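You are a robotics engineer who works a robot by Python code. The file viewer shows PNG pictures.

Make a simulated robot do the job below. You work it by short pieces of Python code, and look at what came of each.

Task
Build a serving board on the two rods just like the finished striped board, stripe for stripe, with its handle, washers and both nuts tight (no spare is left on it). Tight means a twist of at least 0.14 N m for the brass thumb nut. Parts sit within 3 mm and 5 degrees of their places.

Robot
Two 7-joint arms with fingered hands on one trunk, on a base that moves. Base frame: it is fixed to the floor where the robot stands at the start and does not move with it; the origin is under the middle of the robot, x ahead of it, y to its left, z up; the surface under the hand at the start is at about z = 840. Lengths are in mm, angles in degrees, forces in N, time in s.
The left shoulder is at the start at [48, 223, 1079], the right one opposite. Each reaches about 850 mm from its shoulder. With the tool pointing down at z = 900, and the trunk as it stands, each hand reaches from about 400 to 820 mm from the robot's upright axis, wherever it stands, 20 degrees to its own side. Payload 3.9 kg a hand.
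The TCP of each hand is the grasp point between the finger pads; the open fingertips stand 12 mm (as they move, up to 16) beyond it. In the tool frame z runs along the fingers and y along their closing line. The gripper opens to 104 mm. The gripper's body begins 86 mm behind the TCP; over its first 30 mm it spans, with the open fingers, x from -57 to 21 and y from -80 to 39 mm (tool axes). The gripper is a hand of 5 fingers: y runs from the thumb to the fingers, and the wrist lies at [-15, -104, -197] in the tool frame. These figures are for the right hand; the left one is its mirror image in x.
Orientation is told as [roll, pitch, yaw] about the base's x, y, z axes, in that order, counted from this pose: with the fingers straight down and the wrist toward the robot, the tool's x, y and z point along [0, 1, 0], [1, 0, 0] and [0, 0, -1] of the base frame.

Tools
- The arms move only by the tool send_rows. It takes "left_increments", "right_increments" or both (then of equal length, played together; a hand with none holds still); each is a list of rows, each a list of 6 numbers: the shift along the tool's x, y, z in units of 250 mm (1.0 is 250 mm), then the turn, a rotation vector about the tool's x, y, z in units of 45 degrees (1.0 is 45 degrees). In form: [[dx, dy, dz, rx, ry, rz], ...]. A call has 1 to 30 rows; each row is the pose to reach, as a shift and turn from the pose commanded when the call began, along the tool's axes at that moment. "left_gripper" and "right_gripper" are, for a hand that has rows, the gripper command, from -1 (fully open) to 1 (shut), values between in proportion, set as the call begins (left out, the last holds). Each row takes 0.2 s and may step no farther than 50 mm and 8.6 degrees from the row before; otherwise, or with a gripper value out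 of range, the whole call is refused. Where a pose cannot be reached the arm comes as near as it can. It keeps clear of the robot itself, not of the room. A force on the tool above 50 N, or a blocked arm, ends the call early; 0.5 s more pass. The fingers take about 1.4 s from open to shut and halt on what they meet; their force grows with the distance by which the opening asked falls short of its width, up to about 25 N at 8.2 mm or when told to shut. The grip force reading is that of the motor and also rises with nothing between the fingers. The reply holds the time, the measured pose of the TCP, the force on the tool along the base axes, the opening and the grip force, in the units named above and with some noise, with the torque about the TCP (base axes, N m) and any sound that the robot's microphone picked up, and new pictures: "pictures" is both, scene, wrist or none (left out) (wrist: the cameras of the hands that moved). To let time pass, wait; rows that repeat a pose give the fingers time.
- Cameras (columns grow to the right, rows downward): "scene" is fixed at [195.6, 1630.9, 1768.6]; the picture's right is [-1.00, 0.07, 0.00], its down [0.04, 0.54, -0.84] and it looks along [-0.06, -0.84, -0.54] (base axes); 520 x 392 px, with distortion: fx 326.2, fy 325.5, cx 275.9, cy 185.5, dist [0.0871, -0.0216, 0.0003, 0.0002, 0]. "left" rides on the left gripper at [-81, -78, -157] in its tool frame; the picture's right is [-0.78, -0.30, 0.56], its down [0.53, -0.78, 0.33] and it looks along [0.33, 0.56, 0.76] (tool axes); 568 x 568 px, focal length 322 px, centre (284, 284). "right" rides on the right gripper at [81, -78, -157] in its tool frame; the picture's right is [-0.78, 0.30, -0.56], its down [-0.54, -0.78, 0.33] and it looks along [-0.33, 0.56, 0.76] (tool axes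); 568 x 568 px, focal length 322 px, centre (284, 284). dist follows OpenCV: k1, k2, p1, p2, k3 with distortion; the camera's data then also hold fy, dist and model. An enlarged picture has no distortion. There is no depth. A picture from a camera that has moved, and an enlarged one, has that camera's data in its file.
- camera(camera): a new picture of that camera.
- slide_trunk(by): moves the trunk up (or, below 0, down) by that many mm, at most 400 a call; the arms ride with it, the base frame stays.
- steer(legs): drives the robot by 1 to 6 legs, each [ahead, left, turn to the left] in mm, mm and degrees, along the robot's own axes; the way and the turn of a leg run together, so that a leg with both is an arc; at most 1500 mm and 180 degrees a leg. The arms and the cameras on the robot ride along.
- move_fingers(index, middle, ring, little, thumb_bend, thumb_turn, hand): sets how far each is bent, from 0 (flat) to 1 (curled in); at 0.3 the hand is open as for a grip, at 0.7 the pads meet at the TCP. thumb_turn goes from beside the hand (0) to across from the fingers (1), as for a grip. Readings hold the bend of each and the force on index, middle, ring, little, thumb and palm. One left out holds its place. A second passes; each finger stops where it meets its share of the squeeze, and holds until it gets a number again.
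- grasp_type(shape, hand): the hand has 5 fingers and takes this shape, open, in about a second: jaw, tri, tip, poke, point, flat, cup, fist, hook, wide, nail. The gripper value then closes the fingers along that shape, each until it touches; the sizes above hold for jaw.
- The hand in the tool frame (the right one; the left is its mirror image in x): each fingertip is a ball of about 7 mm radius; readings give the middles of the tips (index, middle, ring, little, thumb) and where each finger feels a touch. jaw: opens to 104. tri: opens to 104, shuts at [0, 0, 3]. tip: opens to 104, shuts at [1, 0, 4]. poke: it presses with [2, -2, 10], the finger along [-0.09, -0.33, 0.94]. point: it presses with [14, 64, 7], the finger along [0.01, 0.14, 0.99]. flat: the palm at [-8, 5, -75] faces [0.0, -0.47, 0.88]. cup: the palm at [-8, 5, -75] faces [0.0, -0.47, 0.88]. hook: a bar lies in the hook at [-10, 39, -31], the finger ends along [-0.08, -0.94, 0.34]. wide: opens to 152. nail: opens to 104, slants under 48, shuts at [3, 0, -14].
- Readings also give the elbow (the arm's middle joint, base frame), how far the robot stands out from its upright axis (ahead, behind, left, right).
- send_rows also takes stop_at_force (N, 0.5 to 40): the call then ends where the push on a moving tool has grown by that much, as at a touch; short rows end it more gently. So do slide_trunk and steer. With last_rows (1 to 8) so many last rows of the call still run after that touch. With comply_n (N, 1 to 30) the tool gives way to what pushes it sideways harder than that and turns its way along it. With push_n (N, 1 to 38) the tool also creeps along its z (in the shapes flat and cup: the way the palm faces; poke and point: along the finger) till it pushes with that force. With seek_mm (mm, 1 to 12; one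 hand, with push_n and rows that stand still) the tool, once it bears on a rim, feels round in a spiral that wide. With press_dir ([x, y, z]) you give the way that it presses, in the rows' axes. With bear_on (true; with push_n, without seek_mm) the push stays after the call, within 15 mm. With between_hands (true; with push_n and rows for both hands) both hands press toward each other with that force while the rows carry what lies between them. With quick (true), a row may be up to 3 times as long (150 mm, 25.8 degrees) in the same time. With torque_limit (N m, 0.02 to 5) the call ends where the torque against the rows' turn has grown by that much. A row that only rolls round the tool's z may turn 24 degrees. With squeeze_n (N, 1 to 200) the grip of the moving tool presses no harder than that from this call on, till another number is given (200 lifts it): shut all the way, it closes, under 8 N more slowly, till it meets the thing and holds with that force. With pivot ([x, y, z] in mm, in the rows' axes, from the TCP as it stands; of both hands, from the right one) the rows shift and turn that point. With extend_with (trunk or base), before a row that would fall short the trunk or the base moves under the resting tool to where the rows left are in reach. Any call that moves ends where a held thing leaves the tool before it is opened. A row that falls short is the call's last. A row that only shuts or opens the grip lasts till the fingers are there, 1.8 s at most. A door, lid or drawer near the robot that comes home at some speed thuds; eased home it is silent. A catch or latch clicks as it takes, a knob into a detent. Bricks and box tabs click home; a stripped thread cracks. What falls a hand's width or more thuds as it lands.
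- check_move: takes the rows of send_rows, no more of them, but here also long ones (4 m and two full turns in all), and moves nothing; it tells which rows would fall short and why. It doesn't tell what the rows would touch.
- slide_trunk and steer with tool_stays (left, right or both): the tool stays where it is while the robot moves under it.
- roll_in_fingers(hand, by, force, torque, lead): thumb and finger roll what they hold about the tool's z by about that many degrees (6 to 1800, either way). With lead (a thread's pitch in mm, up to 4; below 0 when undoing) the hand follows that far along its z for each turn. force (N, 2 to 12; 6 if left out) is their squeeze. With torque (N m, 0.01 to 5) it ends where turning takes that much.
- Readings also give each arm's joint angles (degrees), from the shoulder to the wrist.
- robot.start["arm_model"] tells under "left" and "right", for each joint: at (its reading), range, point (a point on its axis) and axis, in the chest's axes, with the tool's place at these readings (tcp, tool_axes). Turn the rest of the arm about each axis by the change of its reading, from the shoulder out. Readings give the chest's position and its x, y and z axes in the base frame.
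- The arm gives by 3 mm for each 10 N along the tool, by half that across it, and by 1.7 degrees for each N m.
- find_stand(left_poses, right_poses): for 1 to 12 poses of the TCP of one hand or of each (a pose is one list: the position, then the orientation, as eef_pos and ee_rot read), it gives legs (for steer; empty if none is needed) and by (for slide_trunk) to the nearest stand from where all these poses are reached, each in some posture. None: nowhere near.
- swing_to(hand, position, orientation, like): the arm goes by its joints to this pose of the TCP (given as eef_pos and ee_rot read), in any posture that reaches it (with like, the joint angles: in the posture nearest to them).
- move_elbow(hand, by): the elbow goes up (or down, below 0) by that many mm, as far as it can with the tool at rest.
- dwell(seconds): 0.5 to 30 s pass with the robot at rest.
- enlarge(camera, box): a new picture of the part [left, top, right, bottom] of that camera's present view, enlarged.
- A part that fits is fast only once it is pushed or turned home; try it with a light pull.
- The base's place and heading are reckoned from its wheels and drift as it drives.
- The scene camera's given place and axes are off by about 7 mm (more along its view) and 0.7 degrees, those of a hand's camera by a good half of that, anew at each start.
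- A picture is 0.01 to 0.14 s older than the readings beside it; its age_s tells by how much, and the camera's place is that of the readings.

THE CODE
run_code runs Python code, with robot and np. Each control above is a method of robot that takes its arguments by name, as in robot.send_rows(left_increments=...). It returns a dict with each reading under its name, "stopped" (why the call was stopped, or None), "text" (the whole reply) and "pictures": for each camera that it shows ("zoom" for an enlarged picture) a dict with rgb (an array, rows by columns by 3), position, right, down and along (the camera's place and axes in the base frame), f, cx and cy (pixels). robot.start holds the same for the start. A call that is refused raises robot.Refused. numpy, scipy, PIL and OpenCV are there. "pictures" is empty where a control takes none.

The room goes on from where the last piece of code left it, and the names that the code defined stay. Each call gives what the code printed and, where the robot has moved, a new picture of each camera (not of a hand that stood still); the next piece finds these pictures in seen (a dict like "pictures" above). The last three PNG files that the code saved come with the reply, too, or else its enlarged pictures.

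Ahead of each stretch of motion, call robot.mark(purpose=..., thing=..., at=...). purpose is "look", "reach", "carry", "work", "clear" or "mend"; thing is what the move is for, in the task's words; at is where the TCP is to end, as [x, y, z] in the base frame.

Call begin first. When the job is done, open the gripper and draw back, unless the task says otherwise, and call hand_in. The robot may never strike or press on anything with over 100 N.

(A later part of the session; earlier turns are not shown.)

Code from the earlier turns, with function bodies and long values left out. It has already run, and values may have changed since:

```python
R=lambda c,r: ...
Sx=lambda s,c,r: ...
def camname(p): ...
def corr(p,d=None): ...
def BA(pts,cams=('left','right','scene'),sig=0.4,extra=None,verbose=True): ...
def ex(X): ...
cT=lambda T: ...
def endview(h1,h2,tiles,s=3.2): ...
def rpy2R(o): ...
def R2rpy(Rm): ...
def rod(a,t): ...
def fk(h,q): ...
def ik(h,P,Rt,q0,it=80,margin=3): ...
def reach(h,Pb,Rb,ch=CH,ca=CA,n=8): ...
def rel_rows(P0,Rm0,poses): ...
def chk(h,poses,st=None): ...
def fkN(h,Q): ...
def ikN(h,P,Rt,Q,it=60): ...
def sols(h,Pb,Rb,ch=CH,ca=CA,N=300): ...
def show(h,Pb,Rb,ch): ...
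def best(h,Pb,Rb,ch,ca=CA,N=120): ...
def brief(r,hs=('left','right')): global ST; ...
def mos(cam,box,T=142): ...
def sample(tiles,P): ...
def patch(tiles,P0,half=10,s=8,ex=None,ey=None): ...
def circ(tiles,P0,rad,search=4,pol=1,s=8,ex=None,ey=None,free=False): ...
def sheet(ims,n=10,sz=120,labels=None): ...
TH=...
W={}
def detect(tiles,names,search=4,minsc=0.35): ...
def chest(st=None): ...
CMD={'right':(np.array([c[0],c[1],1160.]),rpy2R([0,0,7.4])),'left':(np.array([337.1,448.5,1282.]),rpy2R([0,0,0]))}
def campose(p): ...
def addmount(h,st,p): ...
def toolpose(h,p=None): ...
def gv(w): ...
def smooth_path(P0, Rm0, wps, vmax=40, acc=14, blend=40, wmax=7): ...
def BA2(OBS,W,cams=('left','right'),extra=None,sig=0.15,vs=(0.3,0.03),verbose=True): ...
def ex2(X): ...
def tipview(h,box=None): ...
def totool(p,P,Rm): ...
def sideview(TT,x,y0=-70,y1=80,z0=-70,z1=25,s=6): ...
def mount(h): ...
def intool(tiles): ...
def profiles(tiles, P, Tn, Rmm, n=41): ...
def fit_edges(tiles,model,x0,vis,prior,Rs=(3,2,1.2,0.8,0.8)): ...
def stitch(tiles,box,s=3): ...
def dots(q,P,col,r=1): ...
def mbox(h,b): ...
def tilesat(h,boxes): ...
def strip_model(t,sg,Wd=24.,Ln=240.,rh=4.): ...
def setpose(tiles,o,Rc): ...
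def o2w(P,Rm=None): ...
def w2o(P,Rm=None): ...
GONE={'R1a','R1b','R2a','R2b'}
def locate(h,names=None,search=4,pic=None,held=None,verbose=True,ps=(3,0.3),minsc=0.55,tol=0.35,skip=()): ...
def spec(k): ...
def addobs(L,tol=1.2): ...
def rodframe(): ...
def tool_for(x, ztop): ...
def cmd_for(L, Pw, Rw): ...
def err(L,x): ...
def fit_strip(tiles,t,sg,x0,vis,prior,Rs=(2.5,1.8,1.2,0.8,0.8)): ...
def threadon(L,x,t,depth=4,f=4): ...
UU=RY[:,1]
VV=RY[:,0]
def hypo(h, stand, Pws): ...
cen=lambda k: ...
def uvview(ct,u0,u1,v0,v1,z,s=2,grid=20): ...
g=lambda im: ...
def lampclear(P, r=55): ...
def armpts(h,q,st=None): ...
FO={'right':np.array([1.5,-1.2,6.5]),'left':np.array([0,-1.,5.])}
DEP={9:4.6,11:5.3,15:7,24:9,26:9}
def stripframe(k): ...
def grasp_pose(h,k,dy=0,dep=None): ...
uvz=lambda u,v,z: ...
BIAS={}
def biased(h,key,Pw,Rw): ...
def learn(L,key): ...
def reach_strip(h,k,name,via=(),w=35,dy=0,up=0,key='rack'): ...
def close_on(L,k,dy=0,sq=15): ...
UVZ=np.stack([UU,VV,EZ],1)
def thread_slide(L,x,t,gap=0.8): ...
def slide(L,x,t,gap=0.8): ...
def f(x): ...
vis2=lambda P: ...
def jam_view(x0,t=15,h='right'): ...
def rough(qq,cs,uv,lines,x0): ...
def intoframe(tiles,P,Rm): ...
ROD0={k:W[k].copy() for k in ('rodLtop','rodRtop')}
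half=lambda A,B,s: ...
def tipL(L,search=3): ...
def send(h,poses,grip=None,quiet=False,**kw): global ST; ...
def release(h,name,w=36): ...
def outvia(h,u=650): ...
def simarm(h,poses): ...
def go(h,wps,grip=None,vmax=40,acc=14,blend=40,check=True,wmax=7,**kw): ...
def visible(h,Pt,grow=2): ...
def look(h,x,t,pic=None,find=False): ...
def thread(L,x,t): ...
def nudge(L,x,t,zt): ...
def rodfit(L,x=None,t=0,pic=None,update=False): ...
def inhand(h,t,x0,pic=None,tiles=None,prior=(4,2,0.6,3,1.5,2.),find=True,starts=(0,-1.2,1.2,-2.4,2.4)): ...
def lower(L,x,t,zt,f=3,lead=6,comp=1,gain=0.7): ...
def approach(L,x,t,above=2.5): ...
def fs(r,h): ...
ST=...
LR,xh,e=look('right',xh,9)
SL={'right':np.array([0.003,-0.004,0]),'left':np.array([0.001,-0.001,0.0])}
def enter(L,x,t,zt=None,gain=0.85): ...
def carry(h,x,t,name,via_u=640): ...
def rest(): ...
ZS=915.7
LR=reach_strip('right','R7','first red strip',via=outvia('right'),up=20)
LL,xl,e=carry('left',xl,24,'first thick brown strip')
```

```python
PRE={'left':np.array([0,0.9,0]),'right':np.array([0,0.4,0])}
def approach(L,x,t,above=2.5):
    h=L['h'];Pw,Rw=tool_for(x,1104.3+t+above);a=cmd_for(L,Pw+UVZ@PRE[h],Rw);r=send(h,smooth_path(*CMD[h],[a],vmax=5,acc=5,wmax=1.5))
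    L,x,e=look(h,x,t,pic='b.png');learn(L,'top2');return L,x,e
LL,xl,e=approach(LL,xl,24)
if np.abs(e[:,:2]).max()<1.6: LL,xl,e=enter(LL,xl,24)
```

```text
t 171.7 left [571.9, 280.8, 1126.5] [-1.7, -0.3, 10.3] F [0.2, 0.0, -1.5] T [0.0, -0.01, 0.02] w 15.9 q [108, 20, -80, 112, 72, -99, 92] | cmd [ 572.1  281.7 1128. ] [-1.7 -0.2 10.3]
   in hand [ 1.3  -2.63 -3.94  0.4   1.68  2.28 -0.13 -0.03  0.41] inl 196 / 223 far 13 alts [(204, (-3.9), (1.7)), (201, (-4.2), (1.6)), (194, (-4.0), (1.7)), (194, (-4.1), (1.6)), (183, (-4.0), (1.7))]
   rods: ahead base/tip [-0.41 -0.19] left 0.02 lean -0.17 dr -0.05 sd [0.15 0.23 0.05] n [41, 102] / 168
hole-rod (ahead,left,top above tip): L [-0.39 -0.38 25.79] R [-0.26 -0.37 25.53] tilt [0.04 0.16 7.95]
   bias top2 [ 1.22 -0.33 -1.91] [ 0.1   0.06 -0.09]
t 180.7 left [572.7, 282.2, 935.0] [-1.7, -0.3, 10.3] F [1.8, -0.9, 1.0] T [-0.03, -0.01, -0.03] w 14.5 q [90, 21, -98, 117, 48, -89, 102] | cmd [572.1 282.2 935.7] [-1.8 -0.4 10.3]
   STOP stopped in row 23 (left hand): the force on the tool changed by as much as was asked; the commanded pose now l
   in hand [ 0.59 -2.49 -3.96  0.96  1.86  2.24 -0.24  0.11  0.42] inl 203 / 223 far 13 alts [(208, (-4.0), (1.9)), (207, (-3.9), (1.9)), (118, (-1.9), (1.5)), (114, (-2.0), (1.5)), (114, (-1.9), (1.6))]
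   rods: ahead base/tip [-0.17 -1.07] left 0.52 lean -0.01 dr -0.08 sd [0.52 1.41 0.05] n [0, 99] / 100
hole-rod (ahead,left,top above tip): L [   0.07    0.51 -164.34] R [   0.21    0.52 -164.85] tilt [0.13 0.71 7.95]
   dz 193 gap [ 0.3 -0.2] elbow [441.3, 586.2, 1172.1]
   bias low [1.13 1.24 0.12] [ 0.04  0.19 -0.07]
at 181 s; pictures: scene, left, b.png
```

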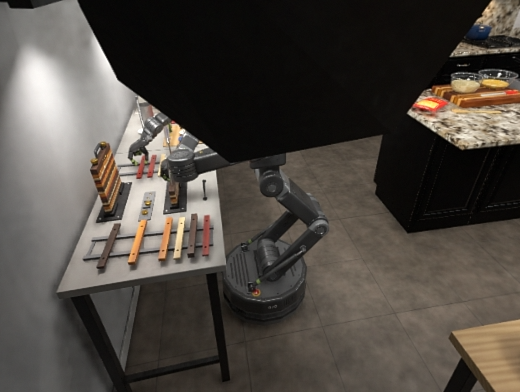

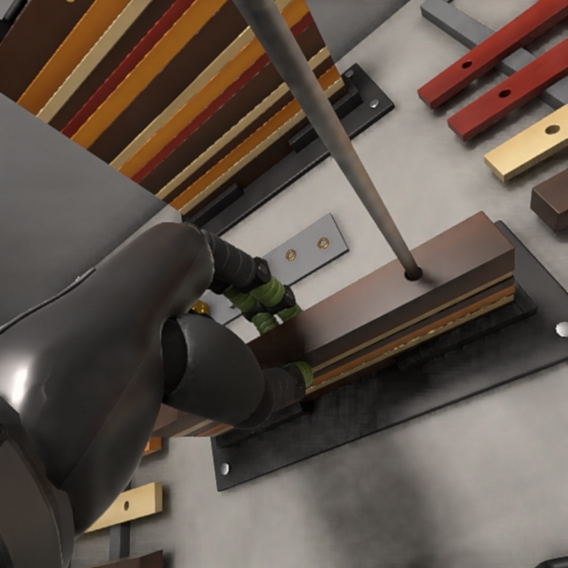

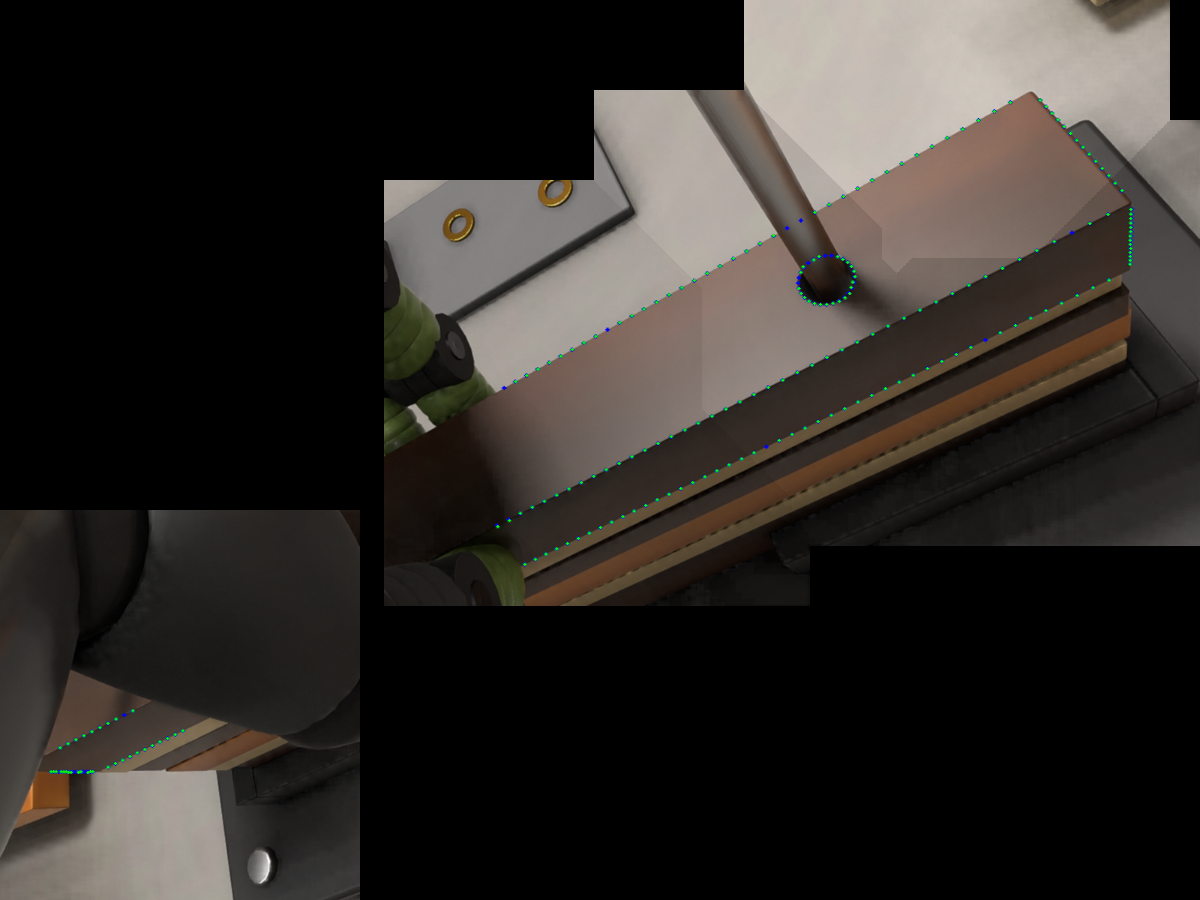

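```python
def outvia(h,u=650):
    s=-1 if h=='right' else 1;P0,Rc=CMD[h];RC,RY=rodframe()
    v=[(np.r_[P0[:2],1150],Rc),(w2o(uvz(u,RC@VV+s*(190 if h=='right' else 135),1138)),RY)]
    if h=='left':v.append((w2o(uvz(u+10,RC@VV+230,1020)),RY))
    return v
def place(h,L,x,t,name):
    L,x,e=carry(h,x,t,name)
    if np.abs(e[:,:2]).max()>4.5 or np.abs(e[:,2]-t-6).max()>5.5: print('CHECK hover');return L,x,False
    L,x,e=approach(L,x,t)
    if np.abs(e[:,:2]).max()>2.3: print('CHECK approach');return L,x,False
    L,x,e=enter(L,x,t);return L,x,bool(np.abs(L['gap']).max()<2.5)
release('left','first thick brown strip');ZS=939.7
LL=reach_strip('left','L4','second orange strip',via=outvia('left',u=630),up=20)
xh=close_on(LR,'R7',sq=18)
assert 15<ST['right_gripper_width']<24
LR,xh,ok=place('right',LR,xh,9,'first red strip');print(ok)
```

```text
released 34.4 182.3 [0.4, 0.3, 0.1]
   sim: clearance -24 elbow [ 301.  728. 1208.] end [ 77.  76. -93. 117.  49. -50.  53.] [ 191.  766. 1158.]
t 187.7 left [550.3, 610.7, 885.4] [-0.1, -0.2, 4.9] F [-0.2, 0.9, 0.2] T [-0.01, 0.02, -0.03] w 32.6 q [76, 76, -91, 118, 49, -51, 54] | cmd [549.6 611.7 884.9] [-0.  -0.   4.8]
left located: tool [549.28 609.26 886.28] [-0.13 -0.11  4.71] shift [ 0.11 -0.85  0.52] [-0.01 -0.09 -0.06] n 6 sd [0.19 0.17 0.34 0.07 0.04 0.04] rms 0.06 out []
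   bias rack [-0.12 -0.79  1.35] [-0.11 -0.09 -0.09]
   off (ahead,left,up) [ 0.02 -1.66 22.51] elbow [188.7, 770.6, 1156.0]
t 188.9 right [796.7, 24.4, 861.3] [0.2, -0.1, 7.9] F [0.1, -0.1, -0.8] T [0.02, -0.02, -0.01] w 35.8 q [88, 46, -107, 81, 60, -42, 53] | cmd [797.   24.3 860.3] [-0.1 -0.1  7.4]
t 190.3 right [798.4, 23.7, 861.2] [0.1, 0.1, 7.8] F [-0.1, 0.2, 0.1] T [0.03, 0.04, 0.02] w 22.4 q [88, 46, -107, 80, 60, -42, 53] | cmd [797.   24.3 860.3] [-0.1 -0.1  7.4]
   fingers [4.9, 5.6, 0.0, 0.0, 10.6, 0.0]
   in hand [ 1.32  0.14  2.24  1.17 -0.33  1.31 -0.15 -0.03  0.16] inl 196 / 211 far 5 alts [(190, (2.2), (-0.3)), (189, (2.2), (-0.3)), (185, (2.1), (-0.4)), (184, (2.2), (-0.3)), (179, (2.3), (-0.2))]
t 194.6 right [571.6, 280.6, 1120.5] [0.5, -0.8, 8.7] F [0.0, -0.3, -0.4] T [-0.01, -0.01, 0.04] w 20.6 q [121, 21, -95, 113, 80, -85, 92] | cmd [ 572.1  281.2 1119.7] [ 0.2 -0.7  8.3]
   in hand [ 0.85 -1.33  1.99  0.89 -2.13  1.28 -0.45 -0.16  0.37] inl 195 / 216 far 3 alts [(185, (2.0), (-2.1)), (183, (4.5), (-1.0)), (180, (4.5), (-1.0)), (172, (4.5), (-1.1)), (146, (5.8), (-0.4))]
   rods: ahead base/tip [-0.07 -0.86] left 0.51 lean -0.05 dr -0.12 sd [0.29 0.34 0.04] n [90, 22] / 140
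hole-rod (ahead,left,top above tip): L [-0.83 -2.41 13.31] R [-2.19 -2.33 17.72] tilt [-1.63  0.13  7.41]
   bias top [-1.34 -1.29  2.2 ] [0.26 0.01 0.39]
   elbow [487.2, -57.2, 1332.2] fingers [7.0, 8.0, 0.0, 0.0, 15.1, 0.0]
t 195.4 right [573.0, 284.7, 1115.9] [1.9, -1.0, 8.9] F [0.1, 0.8, 0.3] T [0.02, 0.01, -0.02] w 20.6 q [120, 22, -95, 113, 78, -84, 93] | cmd [ 573.3  284.1 1115.6] [ 1.9 -0.9  8.8]
   in hand [ 0.89 -0.84  3.13  0.95 -2.35  1.25 -0.38 -0.12  0.36] inl 196 / 215 far 2 alts [(185, (3.1), (-2.3)), (182, (4.5), (-1.7)), (180, (4.5), (-1.8)), (179, (4.5), (-1.8)), (175, (4.5), (-1.8))]
   rods: ahead base/tip [-0.01 -0.75] left 0.56 lean -0.01 dr -0.11 sd [0.28 0.29 0.04] n [91, 22] / 144
hole-rod (ahead,left,top above tip): L [1.11 1.28 8.81] R [0.65 1.29 9.78] tilt [-0.4   0.01  7.74]
   bias top2 [-1.1  -0.39  1.18] [ 0.09 -0.07  0.2 ]
t 203.4 right [569.5, 284.7, 953.8] [2.4, -1.0, 8.9] F [0.6, 0.2, 2.0] T [0.01, -0.03, 0.03] w 20.6 q [105, 19, -109, 119, 55, -77, 108] | cmd [572.1 283.5 953.2] [ 2.3 -0.9  8.9]
   STOP stopped in row 20 (right hand): the force on the tool changed by as much as was asked; the commanded pose now 
   in hand [ 0.75 -0.37  4.16  1.56 -2.49  1.04 -0.1  -0.11  0.38] inl 196 / 212 far 9 alts [(196, (4.2), (-2.5)), (195, (4.2), (-2.5)), (192, (4.2), (-2.5)), (188, (4.2), (-2.5)), (167, (5.7), (-1.8))]
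   rods: ahead base/tip [-0.27 -0.9 ] left 0.57 lean -0.16 dr -0.08 sd [0.49 1.24 0.11] n [99, 0] / 112
hole-rod (ahead,left,top above tip): L [  -0.54    1.07 -155.69] R [  -0.34    1.08 -155.55] tilt [-0.1   0.63  7.97]
   dz 168 gap [-0.   0.1] elbow [523.8, -39.4, 1246.0]
   bias low [-1.65 -0.14 -0.36] [ 0.14 -0.04  0.05]
True
at 203 s; pictures: scene, right, left, b.png
```

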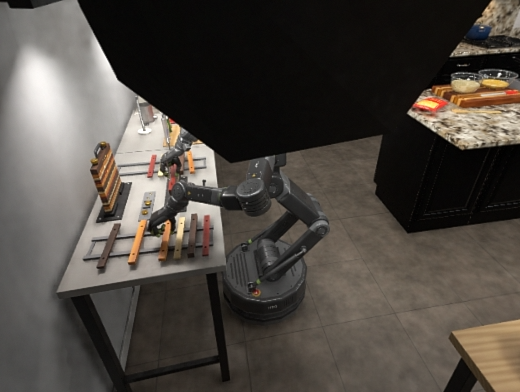

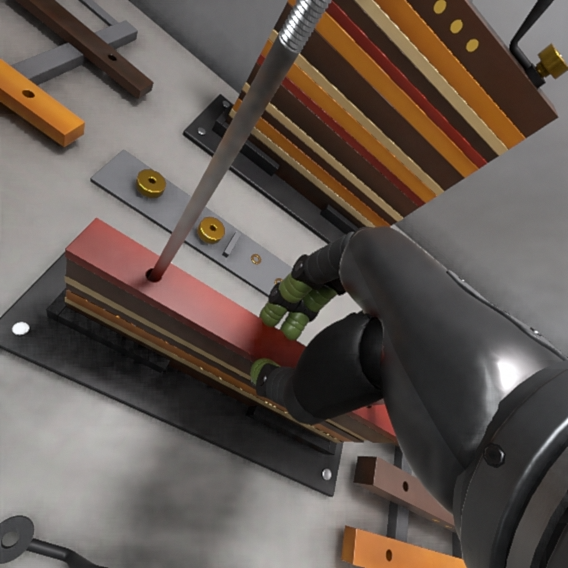

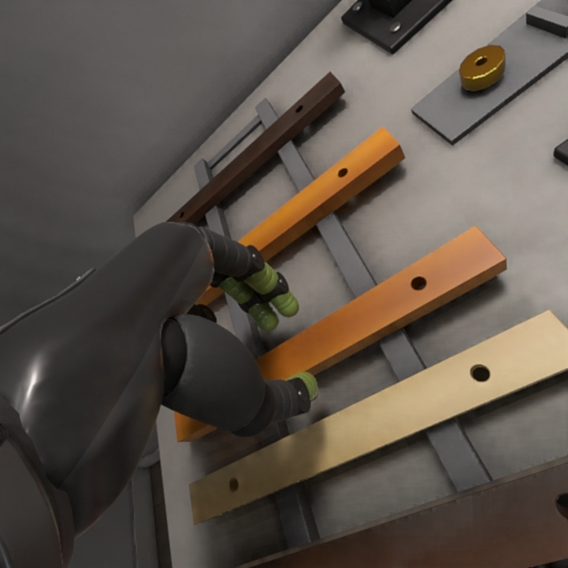

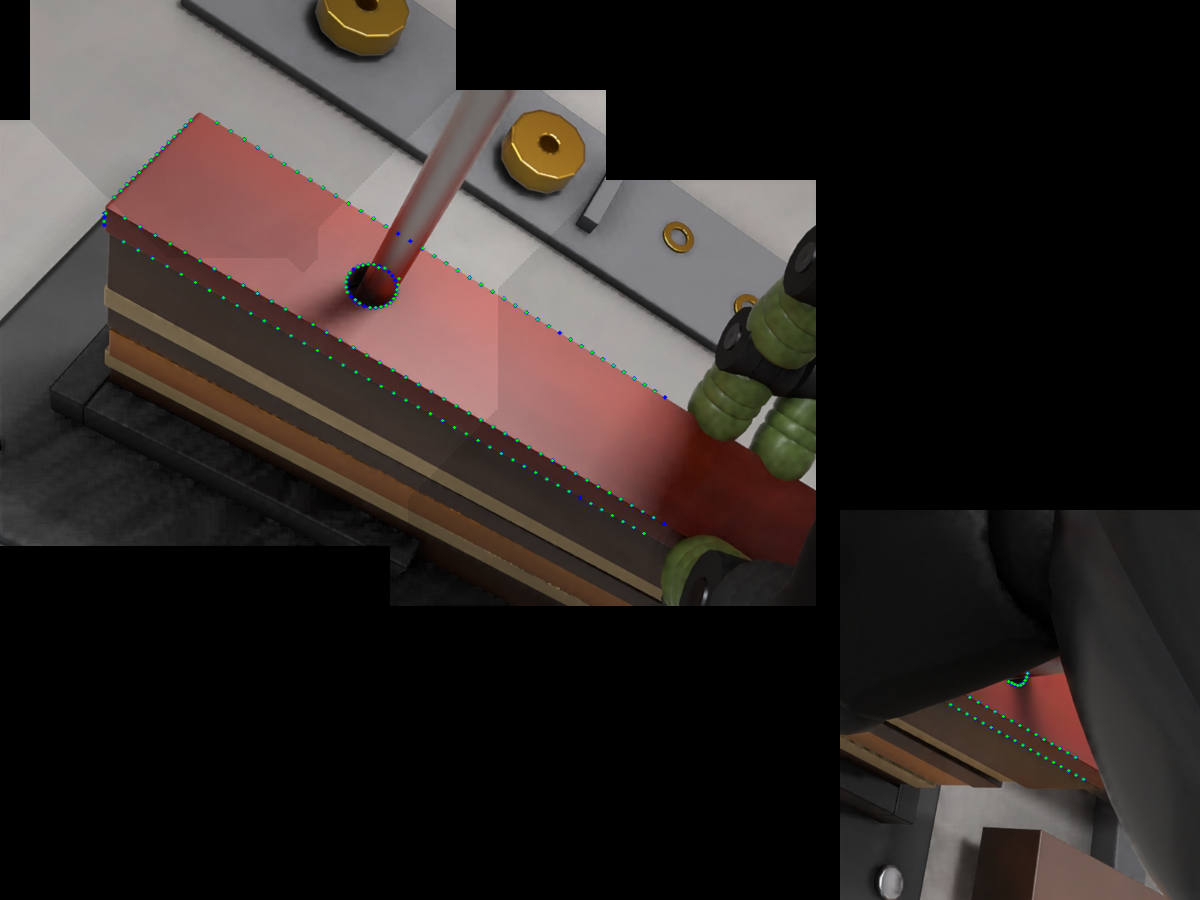

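```python
DEP[9]=5.7;DEP[11]=6
TOP2={'right':[0.6,-0.39,0.68],'left':[-0.33,-0.7]};GA={'right':0.5,'left':0.8}
def approach(L,x,t,above=3.0):
    h=L['h'];Pw,Rw=tool_for(x,1104.3+t+above);cur=(L['P']-o2w(CMD[h][0]))[1]
    a=cmd_for(L,Pw+[0,GA[h]*(cur-np.mean(TOP2[h][-4:])),0],Rw);r=send(h,smooth_path(*CMD[h],[a],vmax=5,acc=5,wmax=1.5))
    L,x,e=look(h,x,t,pic='b.png');learn(L,'top2');TOP2[h].append(BIAS[(h,'top2')][0][1]);return L,x,e
inhand.__defaults__=(None,None,(4,2,1.3,3,1.5,2.),True,(0,-1.2,1.2,-2.4,2.4))
def carry(h,x,t,name,via_u=640):
    s=-1 if h=='right' else 1;RC,RY=rodframe();zt=RC[2];vc=RC@VV
    xg=x.copy();xg[3]*=0.5;xg[5]*=0.7
    tg=biased(h,'top',*tool_for(xg,zt+t+9));P0,Rc=CMD[h];dz=tg[0][2]-(zt+t+9)
    robot.mark(purpose='carry',thing=name,at=w2o(tool_for(x,ZS+t)[0]).round(1).tolist())
    hi=zt+max(t,13)+dz;u0=o2w(P0)@UU
    B=w2o(uvz(min(via_u,max(u0,604)),vc+s*235,hi+26))
    r=go(h,[(P0+[0,0,70],Rc),(B,tg[1]),(np.r_[tg[0][:2],hi+30],tg[1]),tg],vmax=42,acc=9,blend=50)
    L,x,e=look(h,x,t,pic='a.png',find=True);learn(L,'top');print('   elbow',r[h+'_elbow'],'fingers',r[h+'_finger forces']);return L,x,e
def place(h,L,x,t,name):
    L,x,e=carry(h,x,t,name)
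    if np.abs(e[:,:2]).max()>4.5 or np.abs(e[:,2]-t-9).max()>7: print('CHECK hover');return L,x,False
    L,x,e=approach(L,x,t)
    if np.abs(e[:,:2]).max()>2.3: print('CHECK approach');return L,x,False
    L,x,e=enter(L,x,t);return L,x,bool(np.abs(L['gap']).max()<2.5)
release('right','first red strip');ZS=948.7
LR=reach_strip('right','R4','second thick brown strip',via=outvia('right',u=620),up=22,w=32,dy=1)
xl=close_on(LL,'L4',sq=20)
assert 15<ST['left_gripper_width']<24
LL,xl,ok=place('left',LL,xl,15,'second orange strip');print(ok)
```

```text
released 36.0 204.9 [-0.1, 0.6, -1.0]
t 210.0 right [643.6, 4.0, 891.0] [0.3, -0.1, 7.5] F [-0.7, 0.3, -0.2] T [0.0, -0.01, 0.02] w 30.2 q [93, 68, -110, 120, 45, -55, 70] | cmd [643.2   3.7 892.9] [-0.1 -0.1  7.4]
right located: tool [643.1    2.27 890.91] [0.35 0.1  7.59] shift [-0.18 -0.64 -0.01] [0.05 0.01 0.04] n 6 sd [0.21 0.25 0.19 0.05 0.07 0.03] rms 0.04 out []
   bias rack [ 0.1   0.14 -2.03] [0.44 0.26 0.19]
   off (ahead,left,up) [-0.7   0.47 19.44] elbow [386.1, -268.7, 1175.6]
t 211.1 left [548.9, 612.4, 862.8] [-0.1, -0.2, 4.9] F [-0.3, 0.1, -0.2] T [-0.02, 0.0, 0.02] w 32.6 q [76, 75, -95, 116, 45, -48, 56] | cmd [549.3 613.3 862.4] [0.1 0.1 5. ]
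t 212.8 left [549.0, 612.9, 862.8] [-0.1, -0.2, 4.9] F [-0.3, -0.7, -0.2] T [0.01, 0.01, 0.0] w 18.6 q [76, 75, -95, 116, 45, -48, 56] | cmd [549.3 613.3 862.4] [0.1 0.1 5. ]
   fingers [9.4, 9.5, 0.0, 0.1, 19.0, 0.0]
   in hand [ 0.28 -0.62 -0.96  1.16  0.19 -0.63 -0.13  0.13  0.12] inl 209 / 224 far 13 alts [(215, (-1.0), (0.2)), (214, (-0.9), (0.2)), (213, (-1.0), (0.2)), (212, (-1.0), (0.2)), (206, (-0.9), (0.2))]
   sim: clearance -34 elbow [ 288.  732. 1238.] end [110.  21. -81. 112.  73. -98.  89.] [ 423.  581. 1281.]
Traceback (most recent call last):
  File "code75", line 27, in <module>
    LL,xl,ok=place('left',LL,xl,15,'second orange strip');print(ok)
             ~~~~~^^^^^^^^^^^^^^^^^^^^^^^^^^^^^^^^^^^^^^^
  File "code75", line 18, in place
    L,x,e=carry(h,x,t,name)
          ~~~~~^^^^^^^^^^^^
  File "code75", line 15, in carry
    r=go(h,[(P0+[0,0,70],Rc),(B,tg[1]),(np.r_[tg[0][:2],hi+30],tg[1]),tg],vmax=42,acc=9,blend=50)
  File "code58", line 14, in go
    if o[i][3]<-30: raise RuntimeError('lamp')
                    ^^^^^^^^^^^^^^^^^^^^^^^^^^
RuntimeError: lamp
at 213 s; pictures: scene, right, left, 1188_zoom.png, 1189_zoom.png, 1190_zoom.png
```

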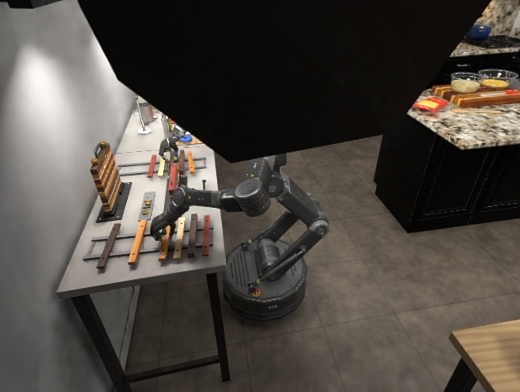

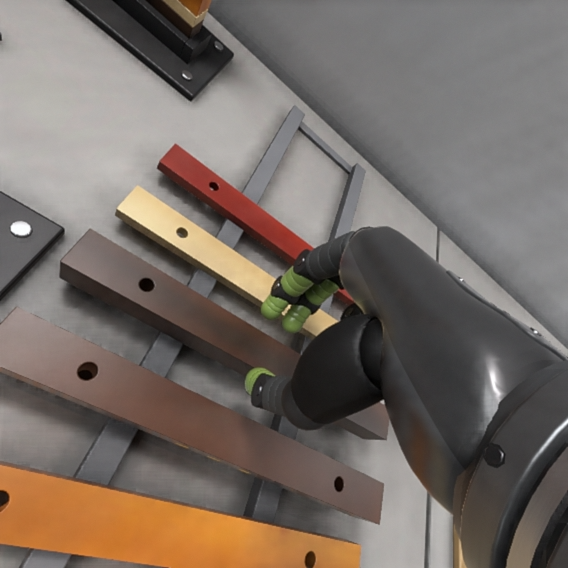

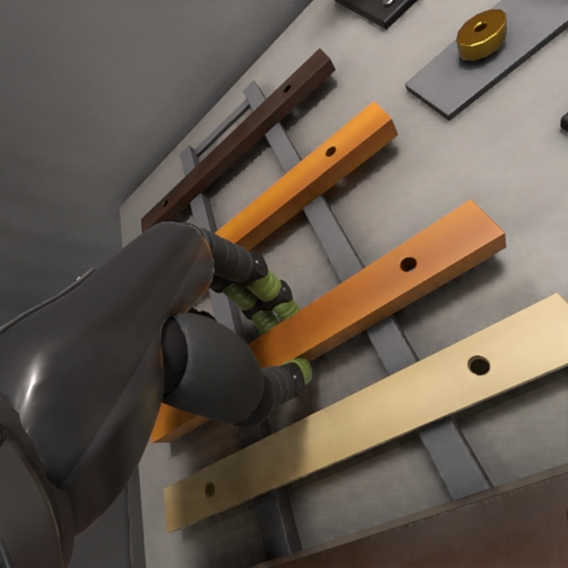

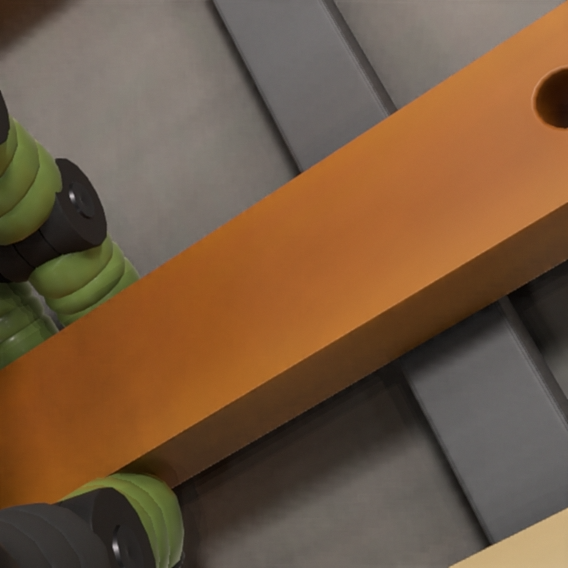

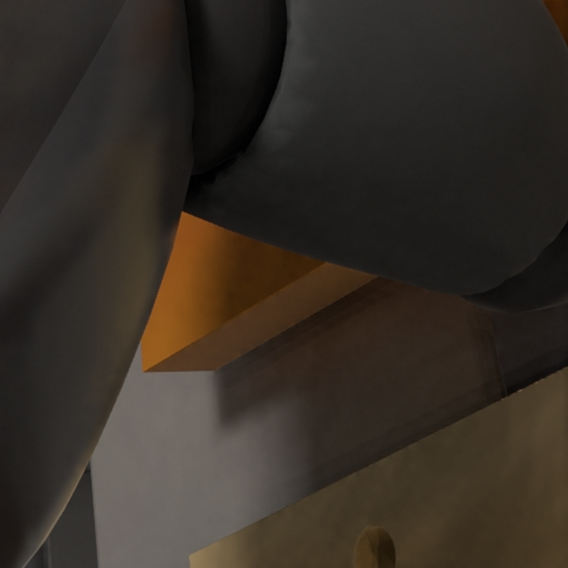

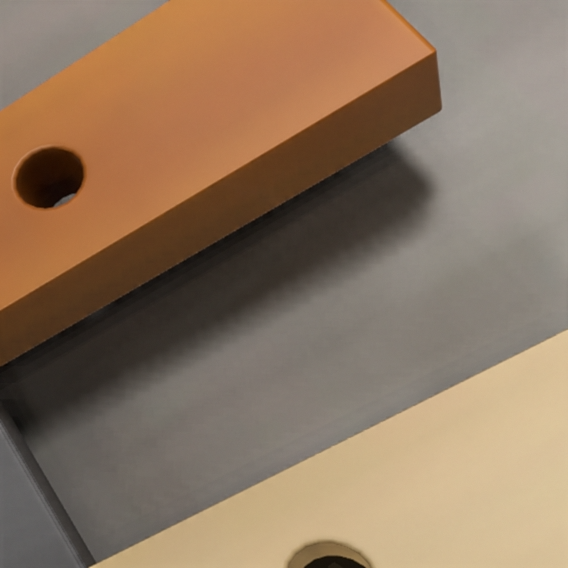

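```python
def carry(h,x,t,name,via_u=640):
    s=-1 if h=='right' else 1;RC,RY=rodframe();zt=RC[2];vc=RC@VV
    xg=x.copy();xg[3]*=0.5;xg[5]*=0.7
    tg=biased(h,'top',*tool_for(xg,zt+t+9));P0,Rc=CMD[h];dz=tg[0][2]-(zt+t+9)
    robot.mark(purpose='carry',thing=name,at=w2o(tool_for(x,ZS+t)[0]).round(1).tolist())
    hi=zt+max(t,13)+dz;u0=o2w(P0)@UU
    if h=='right': mid=[(w2o(uvz(min(via_u,max(u0,604)),vc+s*235,hi+26)),tg[1])]
    else: mid=[(w2o(uvz(max(665,(u0+665)/2),vc+(215 if u0<760 else 260),995)),tg[1]),(w2o(uvz(660,vc+150,hi+28)),tg[1])]
    r=go(h,[(P0+[0,0,60],Rc)]+mid+[(np.r_[tg[0][:2],hi+30],tg[1]),tg],vmax=42,acc=9,blend=50)
    L,x,e=look(h,x,t,pic='a.png',find=True);learn(L,'top');print('   elbow',r[h+'_elbow'],'fingers',r[h+'_finger forces']);return L,x,e
LL,xl,ok=place('left',LL,xl,15,'second orange strip');print(ok)
```

```text
sim: clearance -23 elbow [ 319.  718. 1208.] end [109.  21. -80. 112.  73. -98.  88.] [ 425.  581. 1276.]
t 217.8 left [567.8, 280.7, 1130.2] [-0.3, -0.8, 7.4] F [0.3, 0.1, 0.0] T [0.02, -0.01, -0.01] w 18.5 q [110, 20, -80, 112, 73, -98, 88] | cmd [ 569.8  282.2 1128.8] [-0.3 -0.6  7.6]
   in hand [ 0.38 -0.6  -1.07  0.94  0.02 -0.31 -0.17 -0.11  0.11] inl 211 / 224 far 15 alts [(220, (-1.1), (0.0)), (218, (-1.1), (0.0)), (216, (-1.1), (0.0)), (215, (-1.0), (0.0)), (212, (-1.1), (0.0))]
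   rods: ahead base/tip [-0.37 -0.59] left 0.52 lean -0.16 dr -0.13 sd [0.27 0.27 0.04] n [29, 90] / 136
hole-rod (ahead,left,top above tip): L [-1.44 -0.31 26.86] R [-2.24 -0.3  27.62] tilt [-0.32  0.14  7.61]
   bias top [-0.34  0.15  1.71] [-0.   -0.23 -0.25]
   elbow [422.8, 583.4, 1274.9] fingers [9.3, 9.2, 0.0, 0.0, 18.6, 0.0]
t 218.9 left [569.1, 280.7, 1120.4] [-0.3, -0.7, 7.9] F [0.0, 0.0, -0.6] T [0.01, -0.03, -0.03] w 17.6 q [109, 20, -81, 113, 72, -98, 90] | cmd [ 571.6  283.3 1119.5] [ 0.  -0.7  7.8]
   in hand [ 0.16 -0.71 -0.84  1.42  0.68 -1.03 -0.15 -0.22  0.15] inl 214 / 225 far 14 alts [(223, (-0.8), (0.7)), (221, (-0.8), (0.7)), (221, (-0.8), (0.7)), (219, (-0.9), (0.6)), (219, (-0.8), (0.7))]
   rods: ahead base/tip [-0.55 -0.32] left 0.5 lean -0.19 dr -0.12 sd [0.33 0.33 0.04] n [24, 90] / 130
hole-rod (ahead,left,top above tip): L [-1.79 -0.57 17.83] R [ 0.82 -0.54 16.53] tilt [0.41 0.66 8.84]
   bias top2 [-0.61 -0.77  1.17] [-0.27 -0.08 -0.03]
t 226.1 left [572.9, 284.2, 961.8] [-0.5, -1.7, 6.9] F [-0.1, 0.0, 0.4] T [-0.01, 0.03, 0.01] w 18.3 q [95, 22, -95, 119, 51, -90, 99] | cmd [571.7 283.9 958.7] [-0.4 -1.4  6.9]
   in hand [ 0.02 -1.52 -1.01  0.85  0.74 -0.98 -0.13  0.22  0.27] inl 208 / 225 far 15 alts [(215, (-1.0), (0.7)), (212, (-1.0), (0.7)), (209, (-1.1), (0.7)), (209, (-1.0), (0.7)), (208, (-1.1), (0.7))]
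   rods: ahead base/tip [-0.16 -1.62] left 0.28 lean -0.27 dr -0.09 sd [0.52 1.68 0.08] n [0, 97] / 102
hole-rod (ahead,left,top above tip): L [   0.86    1.01 -140.66] R [   0.63    1.02 -141.69] tilt [ 0.32 -0.91  7.81]
   dz 161 gap [-0. -1.] elbow [438.6, 589.1, 1187.4]
   bias low [1.04 0.3  3.51] [ 0.04 -0.38 -0.07]
True
at 226 s; pictures: scene, left, a.png, b.png
```

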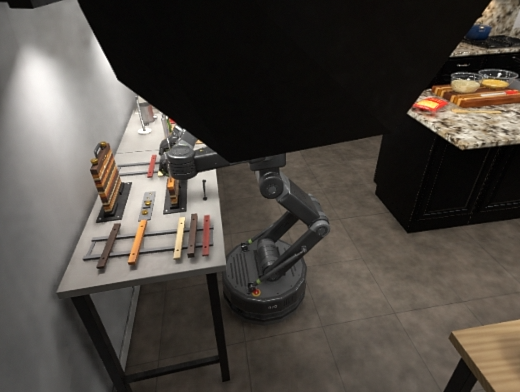

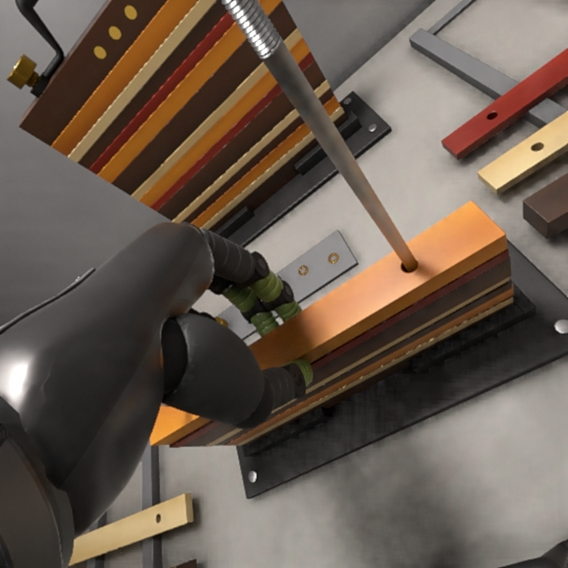

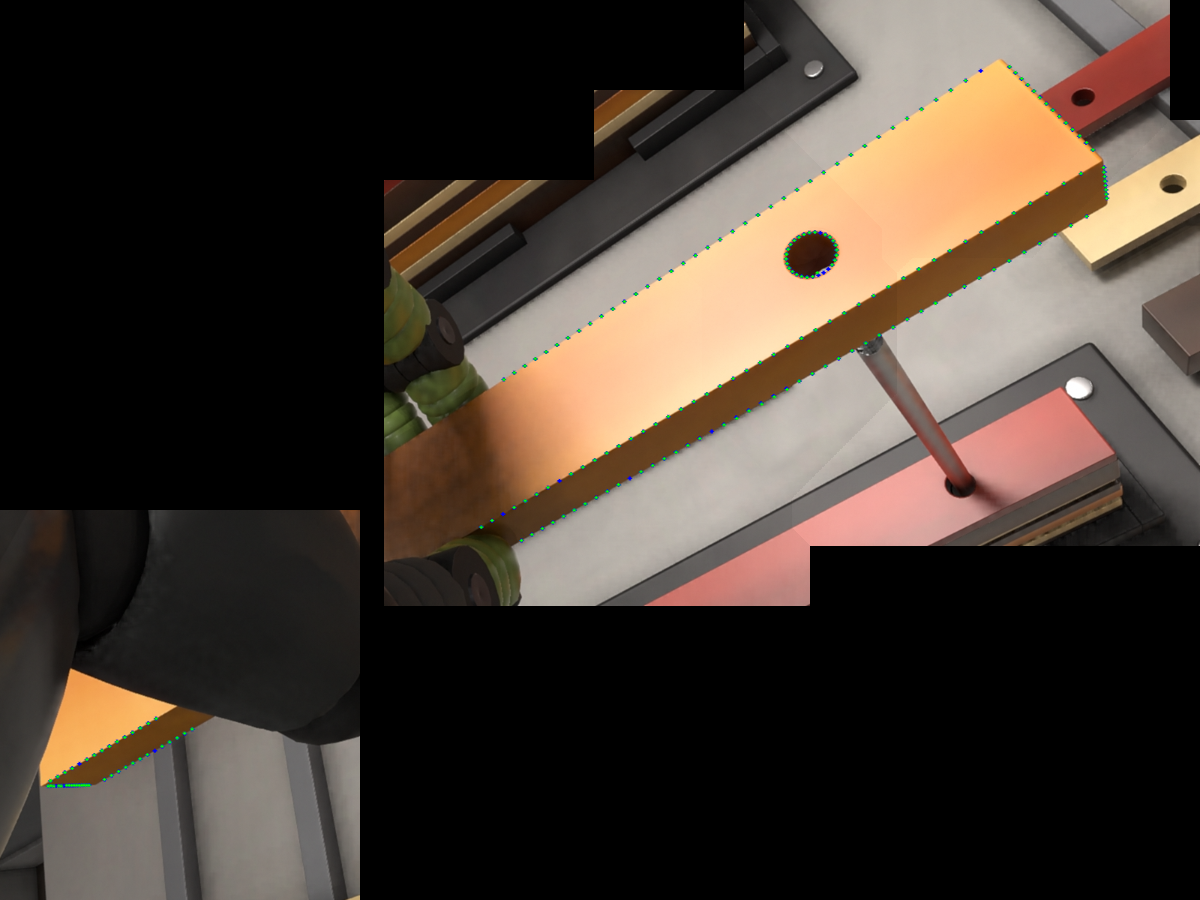

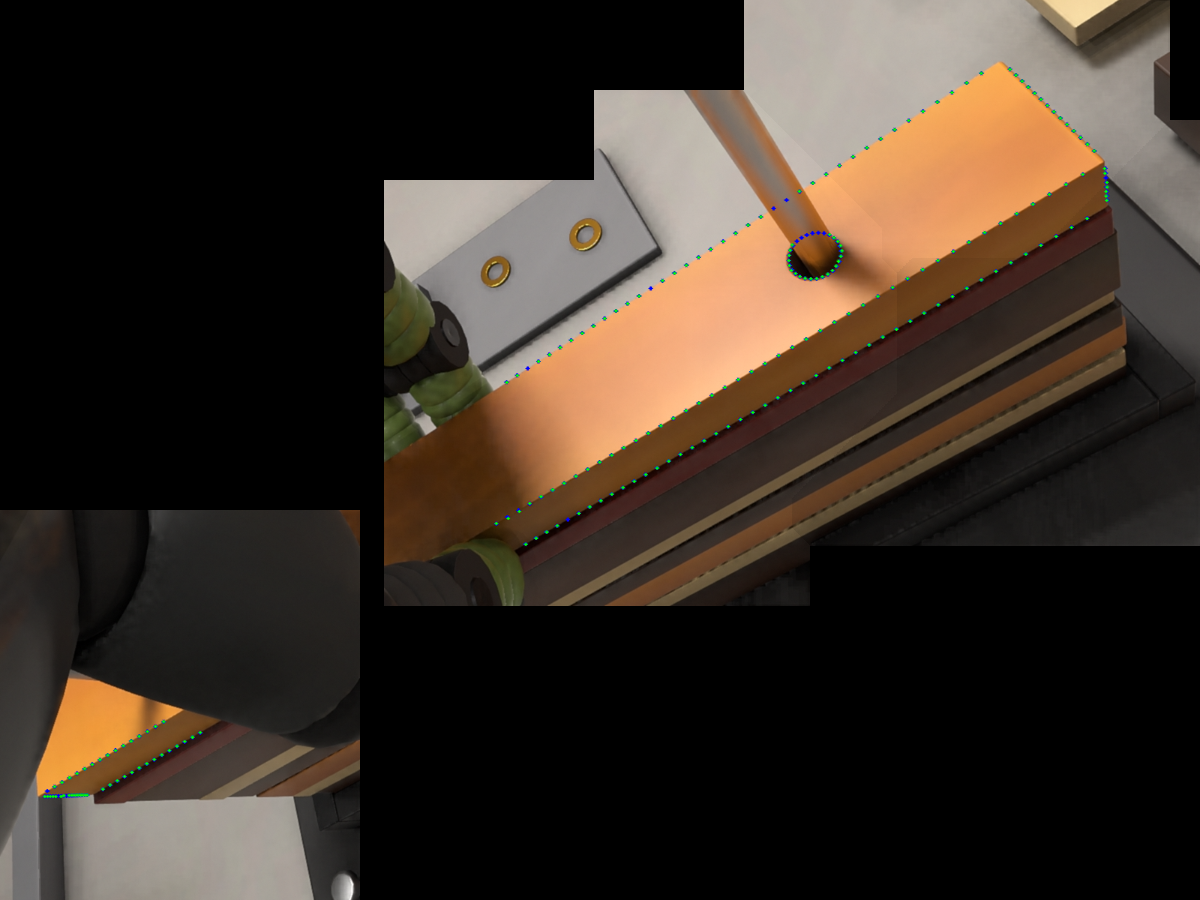

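```python
def outvia(h,u=650):
    s=-1 if h=='right' else 1;P0,Rc=CMD[h];RC,RY=rodframe()
    if h=='right':return [(np.r_[P0[:2],1150],Rc),(w2o(uvz(u,RC@VV-190,1138)),RY)]
    return [(np.r_[P0[:2],1150],Rc),(w2o(uvz(650,RC@VV+130,1138)),RY),(w2o(uvz(max(u,660),RC@VV+215,1000)),RY)]
release('left','second orange strip');ZS=963.5
LL=reach_strip('left','L3','third maple strip',via=outvia('left'),up=20,w=33,dy=1.5)
print(ST['left_fingertips'])
```

```text
released 35.5 227.7 [-0.5, -1.0, -0.2]
   sim: clearance -19 elbow [ 317.  720. 1198.] end [ 78.  85. -96. 127.  45. -49.  56.] [ 148.  769. 1161.]
t 233.3 left [497.9, 607.5, 878.7] [-0.1, -0.2, 5.0] F [1.2, -0.2, -0.2] T [0.01, -0.04, 0.04] w 32.5 q [79, 84, -96, 128, 46, -50, 57] | cmd [499.1 609.  877.7] [0.1 0.1 5. ]
left located: tool [499.08 606.94 879.12] [-0.21 -0.23  4.97] shift [-0.21 -0.4   0.19] [ 0.03  0.04 -0.06] n 8 sd [0.11 0.17 0.14 0.03 0.04 0.02] rms 0.09 out []
   bias rack [ 0.22 -0.43  1.42] [-0.3  -0.34 -0.02]
   off (ahead,left,up) [ 0.39  0.31 20.07] elbow [148.5, 775.8, 1156.3]
[[-7.5, 23.6, 4.9], [8.9, 22.5, 4.5], [25.0, -7.2, -55.1], [35.6, -8.6, -61.9], [0.0, -23.9, 2.7]]
at 233 s; pictures: scene, left, 1261_zoom.png, 1262_zoom.png, 1263_zoom.png
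```

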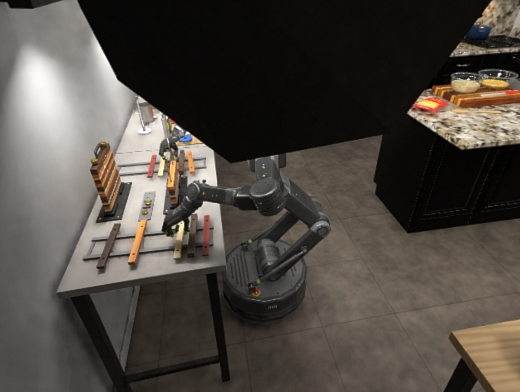

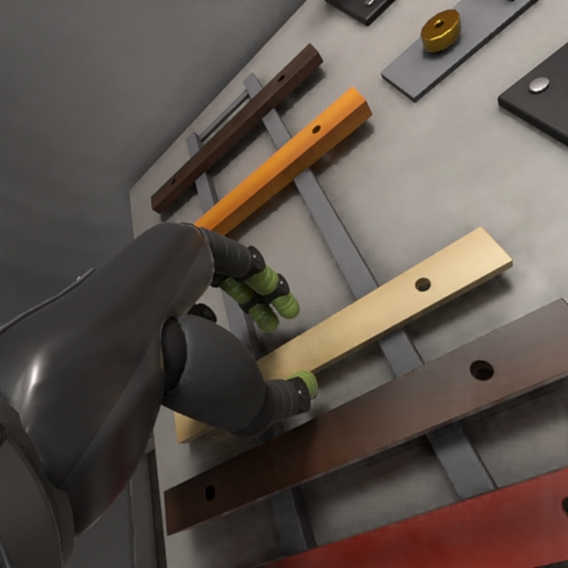

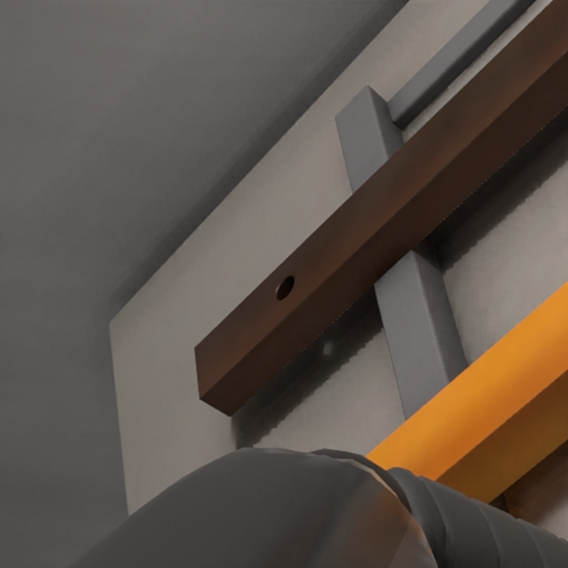

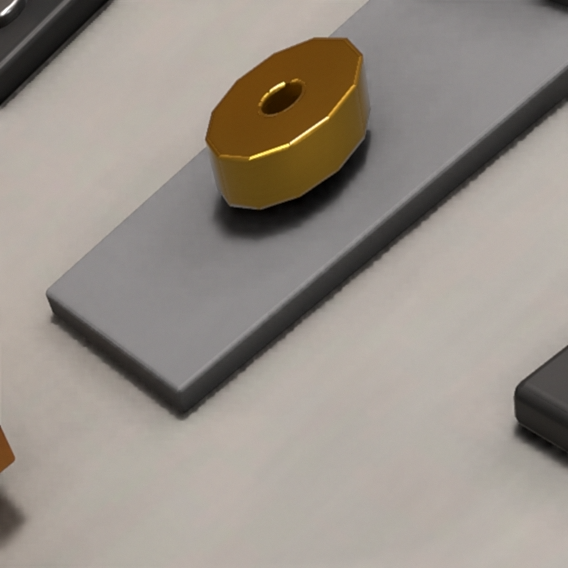

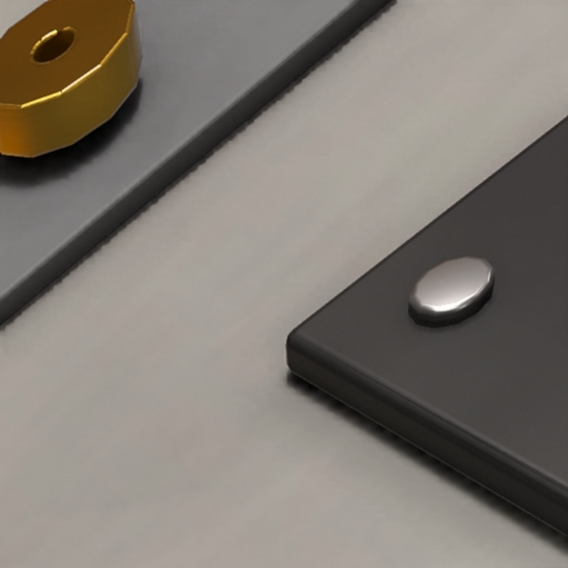

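```python
def close_on(L,k,dy=0,sq=20,careful=False):
    h=L['h'];Pw,Rw=grasp_pose(h,k,dy);tg=cmd_for(L,Pw,Rw)
    if np.linalg.norm(tg[0]-CMD[h][0])>4:
        r=go(h,[tg],vmax=5 if careful else 12,acc=6,check=False,**({'stop_at_force':3} if careful else {}))
        if r['stopped']: raise RuntimeError('touch')
    r=send(h,[tg],grip=1,squeeze_n=sq);print('   fingers',r[h+'_finger forces'])
    GONE.update({k+'a',k+'b'})
    c,Rs=stripframe(k);x0=np.r_[Rw.T@(c-Pw),0,0,0];x0[1]=FO[h][1]
    x=inhand(h,TH[k],x0,prior=(4,2,2,3,1.5,2.));assert 15<r[h+'_gripper_width']<24.5 and r[h+'_finger forces'][4]>4
    return x
xl=close_on(LL,'L3',dy=3.2,careful=True)
LL,xl,ok=place('left',LL,xl,9,'third maple strip');print(ok)
```

```text
t 234.8 left [500.3, 608.1, 859.6] [0.4, 0.2, 4.9] F [0.8, -0.7, -0.6] T [-0.01, 0.0, -0.06] w 32.5 q [77, 83, -97, 126, 42, -49, 59] | cmd [500.4 608.8 857.6] [0.3 0.3 4.9]
t 236.0 left [501.7, 607.9, 858.3] [0.4, 0.2, 4.9] F [-0.2, -0.2, -0.5] T [0.02, 0.04, 0.0] w 21.4 q [77, 83, -97, 126, 42, -49, 59] | cmd [500.4 608.8 857.6] [0.3 0.3 4.9]
   fingers [7.4, 7.7, 0.1, 0.1, 15.2, 0.0]
   in hand [-0.11 -1.2  -0.06  0.98 -0.38  0.18 -0.04  0.01  0.16] inl 201 / 210 far 8 alts [(204, (-0.1), (-0.4)), (204, (-0.1), (-0.4)), (200, (-0.1), (-0.4)), (198, (-0.1), (-0.4)), (197, (-0.1), (-0.4))]
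   sim: clearance -19 elbow [ 327.  714. 1206.] end [110.  20. -80. 111.  74. -99.  88.] [ 427.  578. 1269.]
t 241.1 left [573.8, 282.1, 1121.4] [0.2, -0.4, 8.3] F [0.2, 0.1, -0.1] T [-0.02, -0.03, -0.01] w 20.1 q [109, 20, -81, 112, 73, -99, 89] | cmd [ 572.1  283.1 1120.6] [ 0.4 -0.3  8.3]
   in hand [ 0.4  -1.21 -0.33  0.57 -0.5  -0.84 -0.17 -0.17  0.14] inl 194 / 212 far 8 alts [(196, (-0.3), (-0.5)), (192, (-0.4), (-0.5)), (190, (-0.3), (-0.5)), (189, (-0.4), (-0.5)), (188, (-0.4), (-0.5))]
   rods: ahead base/tip [-0.48 -0.43] left 0.6 lean -0.18 dr -0.1 sd [0.38 0.34 0.04] n [21, 87] / 120
hole-rod (ahead,left,top above tip): L [-0.36 -1.15 17.46] R [ 2.97 -1.1  17.95] tilt [-0.23  0.15  9.09]
   bias top [ 1.17 -0.97  1.15] [-0.11 -0.18 -0.02]
   elbow [426.5, 579.1, 1271.7] fingers [8.4, 9.6, 0.0, 0.0, 18.1, 0.0]
t 241.9 left [571.0, 282.7, 1116.8] [0.3, -0.4, 7.3] F [1.1, 0.6, -0.6] T [-0.03, 0.05, 0.01] w 20.3 q [109, 20, -81, 112, 72, -98, 88] | cmd [ 570.7  283.7 1114.8] [ 0.6 -0.4  7.1]
   in hand [ 0.4  -1.25 -0.43  0.47 -0.49 -0.83 -0.2  -0.13  0.14] inl 201 / 212 far 8 alts [(204, (-0.4), (-0.5)), (199, (-0.5), (-0.5)), (199, (-0.5), (-0.5)), (198, (-0.4), (-0.5)), (194, (-0.5), (-0.5))]
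   rods: ahead base/tip [-0.33 -0.43] left 0.8 lean -0.02 dr -0.1 sd [0.41 0.39 0.04] n [18, 78] / 104
hole-rod (ahead,left,top above tip): L [-0.89  0.1  12.69] R [-0.52  0.11 13.22] tilt [-0.24  0.12  8.03]
   bias top2 [ 0.47 -0.45  2.06] [-0.39  0.01  0.12]
t 249.0 left [570.5, 282.7, 971.1] [0.8, -0.8, 6.7] F [0.0, -0.6, 1.3] T [-0.02, -0.03, 0.0] w 20.4 q [96, 20, -94, 118, 54, -91, 97] | cmd [571.1 283.8 971.9] [ 0.9 -0.5  6.9]
   STOP stopped in row 18 (left hand): the force on the tool changed by as much as was asked; the commanded pose now l
   in hand [ 0.46 -1.07 -0.18  1.21 -0.69 -0.82 -0.01 -0.14  0.18] inl 195 / 212 far 7 alts [(199, (-0.2), (-0.7)), (197, (-0.2), (-0.7)), (196, (-0.2), (-0.7)), (195, (-0.2), (-0.7)), (193, (-0.2), (-0.7))]
   rods: ahead base/tip [-0.23 -0.76] left 0.75 lean 0.1 dr -0.07 sd [0.5  1.33 0.04] n [0, 95] / 102
hole-rod (ahead,left,top above tip): L [   0.76   -0.33 -132.44] R [  -0.25   -0.32 -132.81] tilt [0.08 0.31 7.54]
   dz 146 gap [-0.6 -1. ] elbow [439.2, 585.3, 1187.2]
   bias low [ 0.86 -1.   -0.34] [-0.07 -0.38 -0.23]
True
at 249 s; pictures: scene, left, a.png, b.png
```

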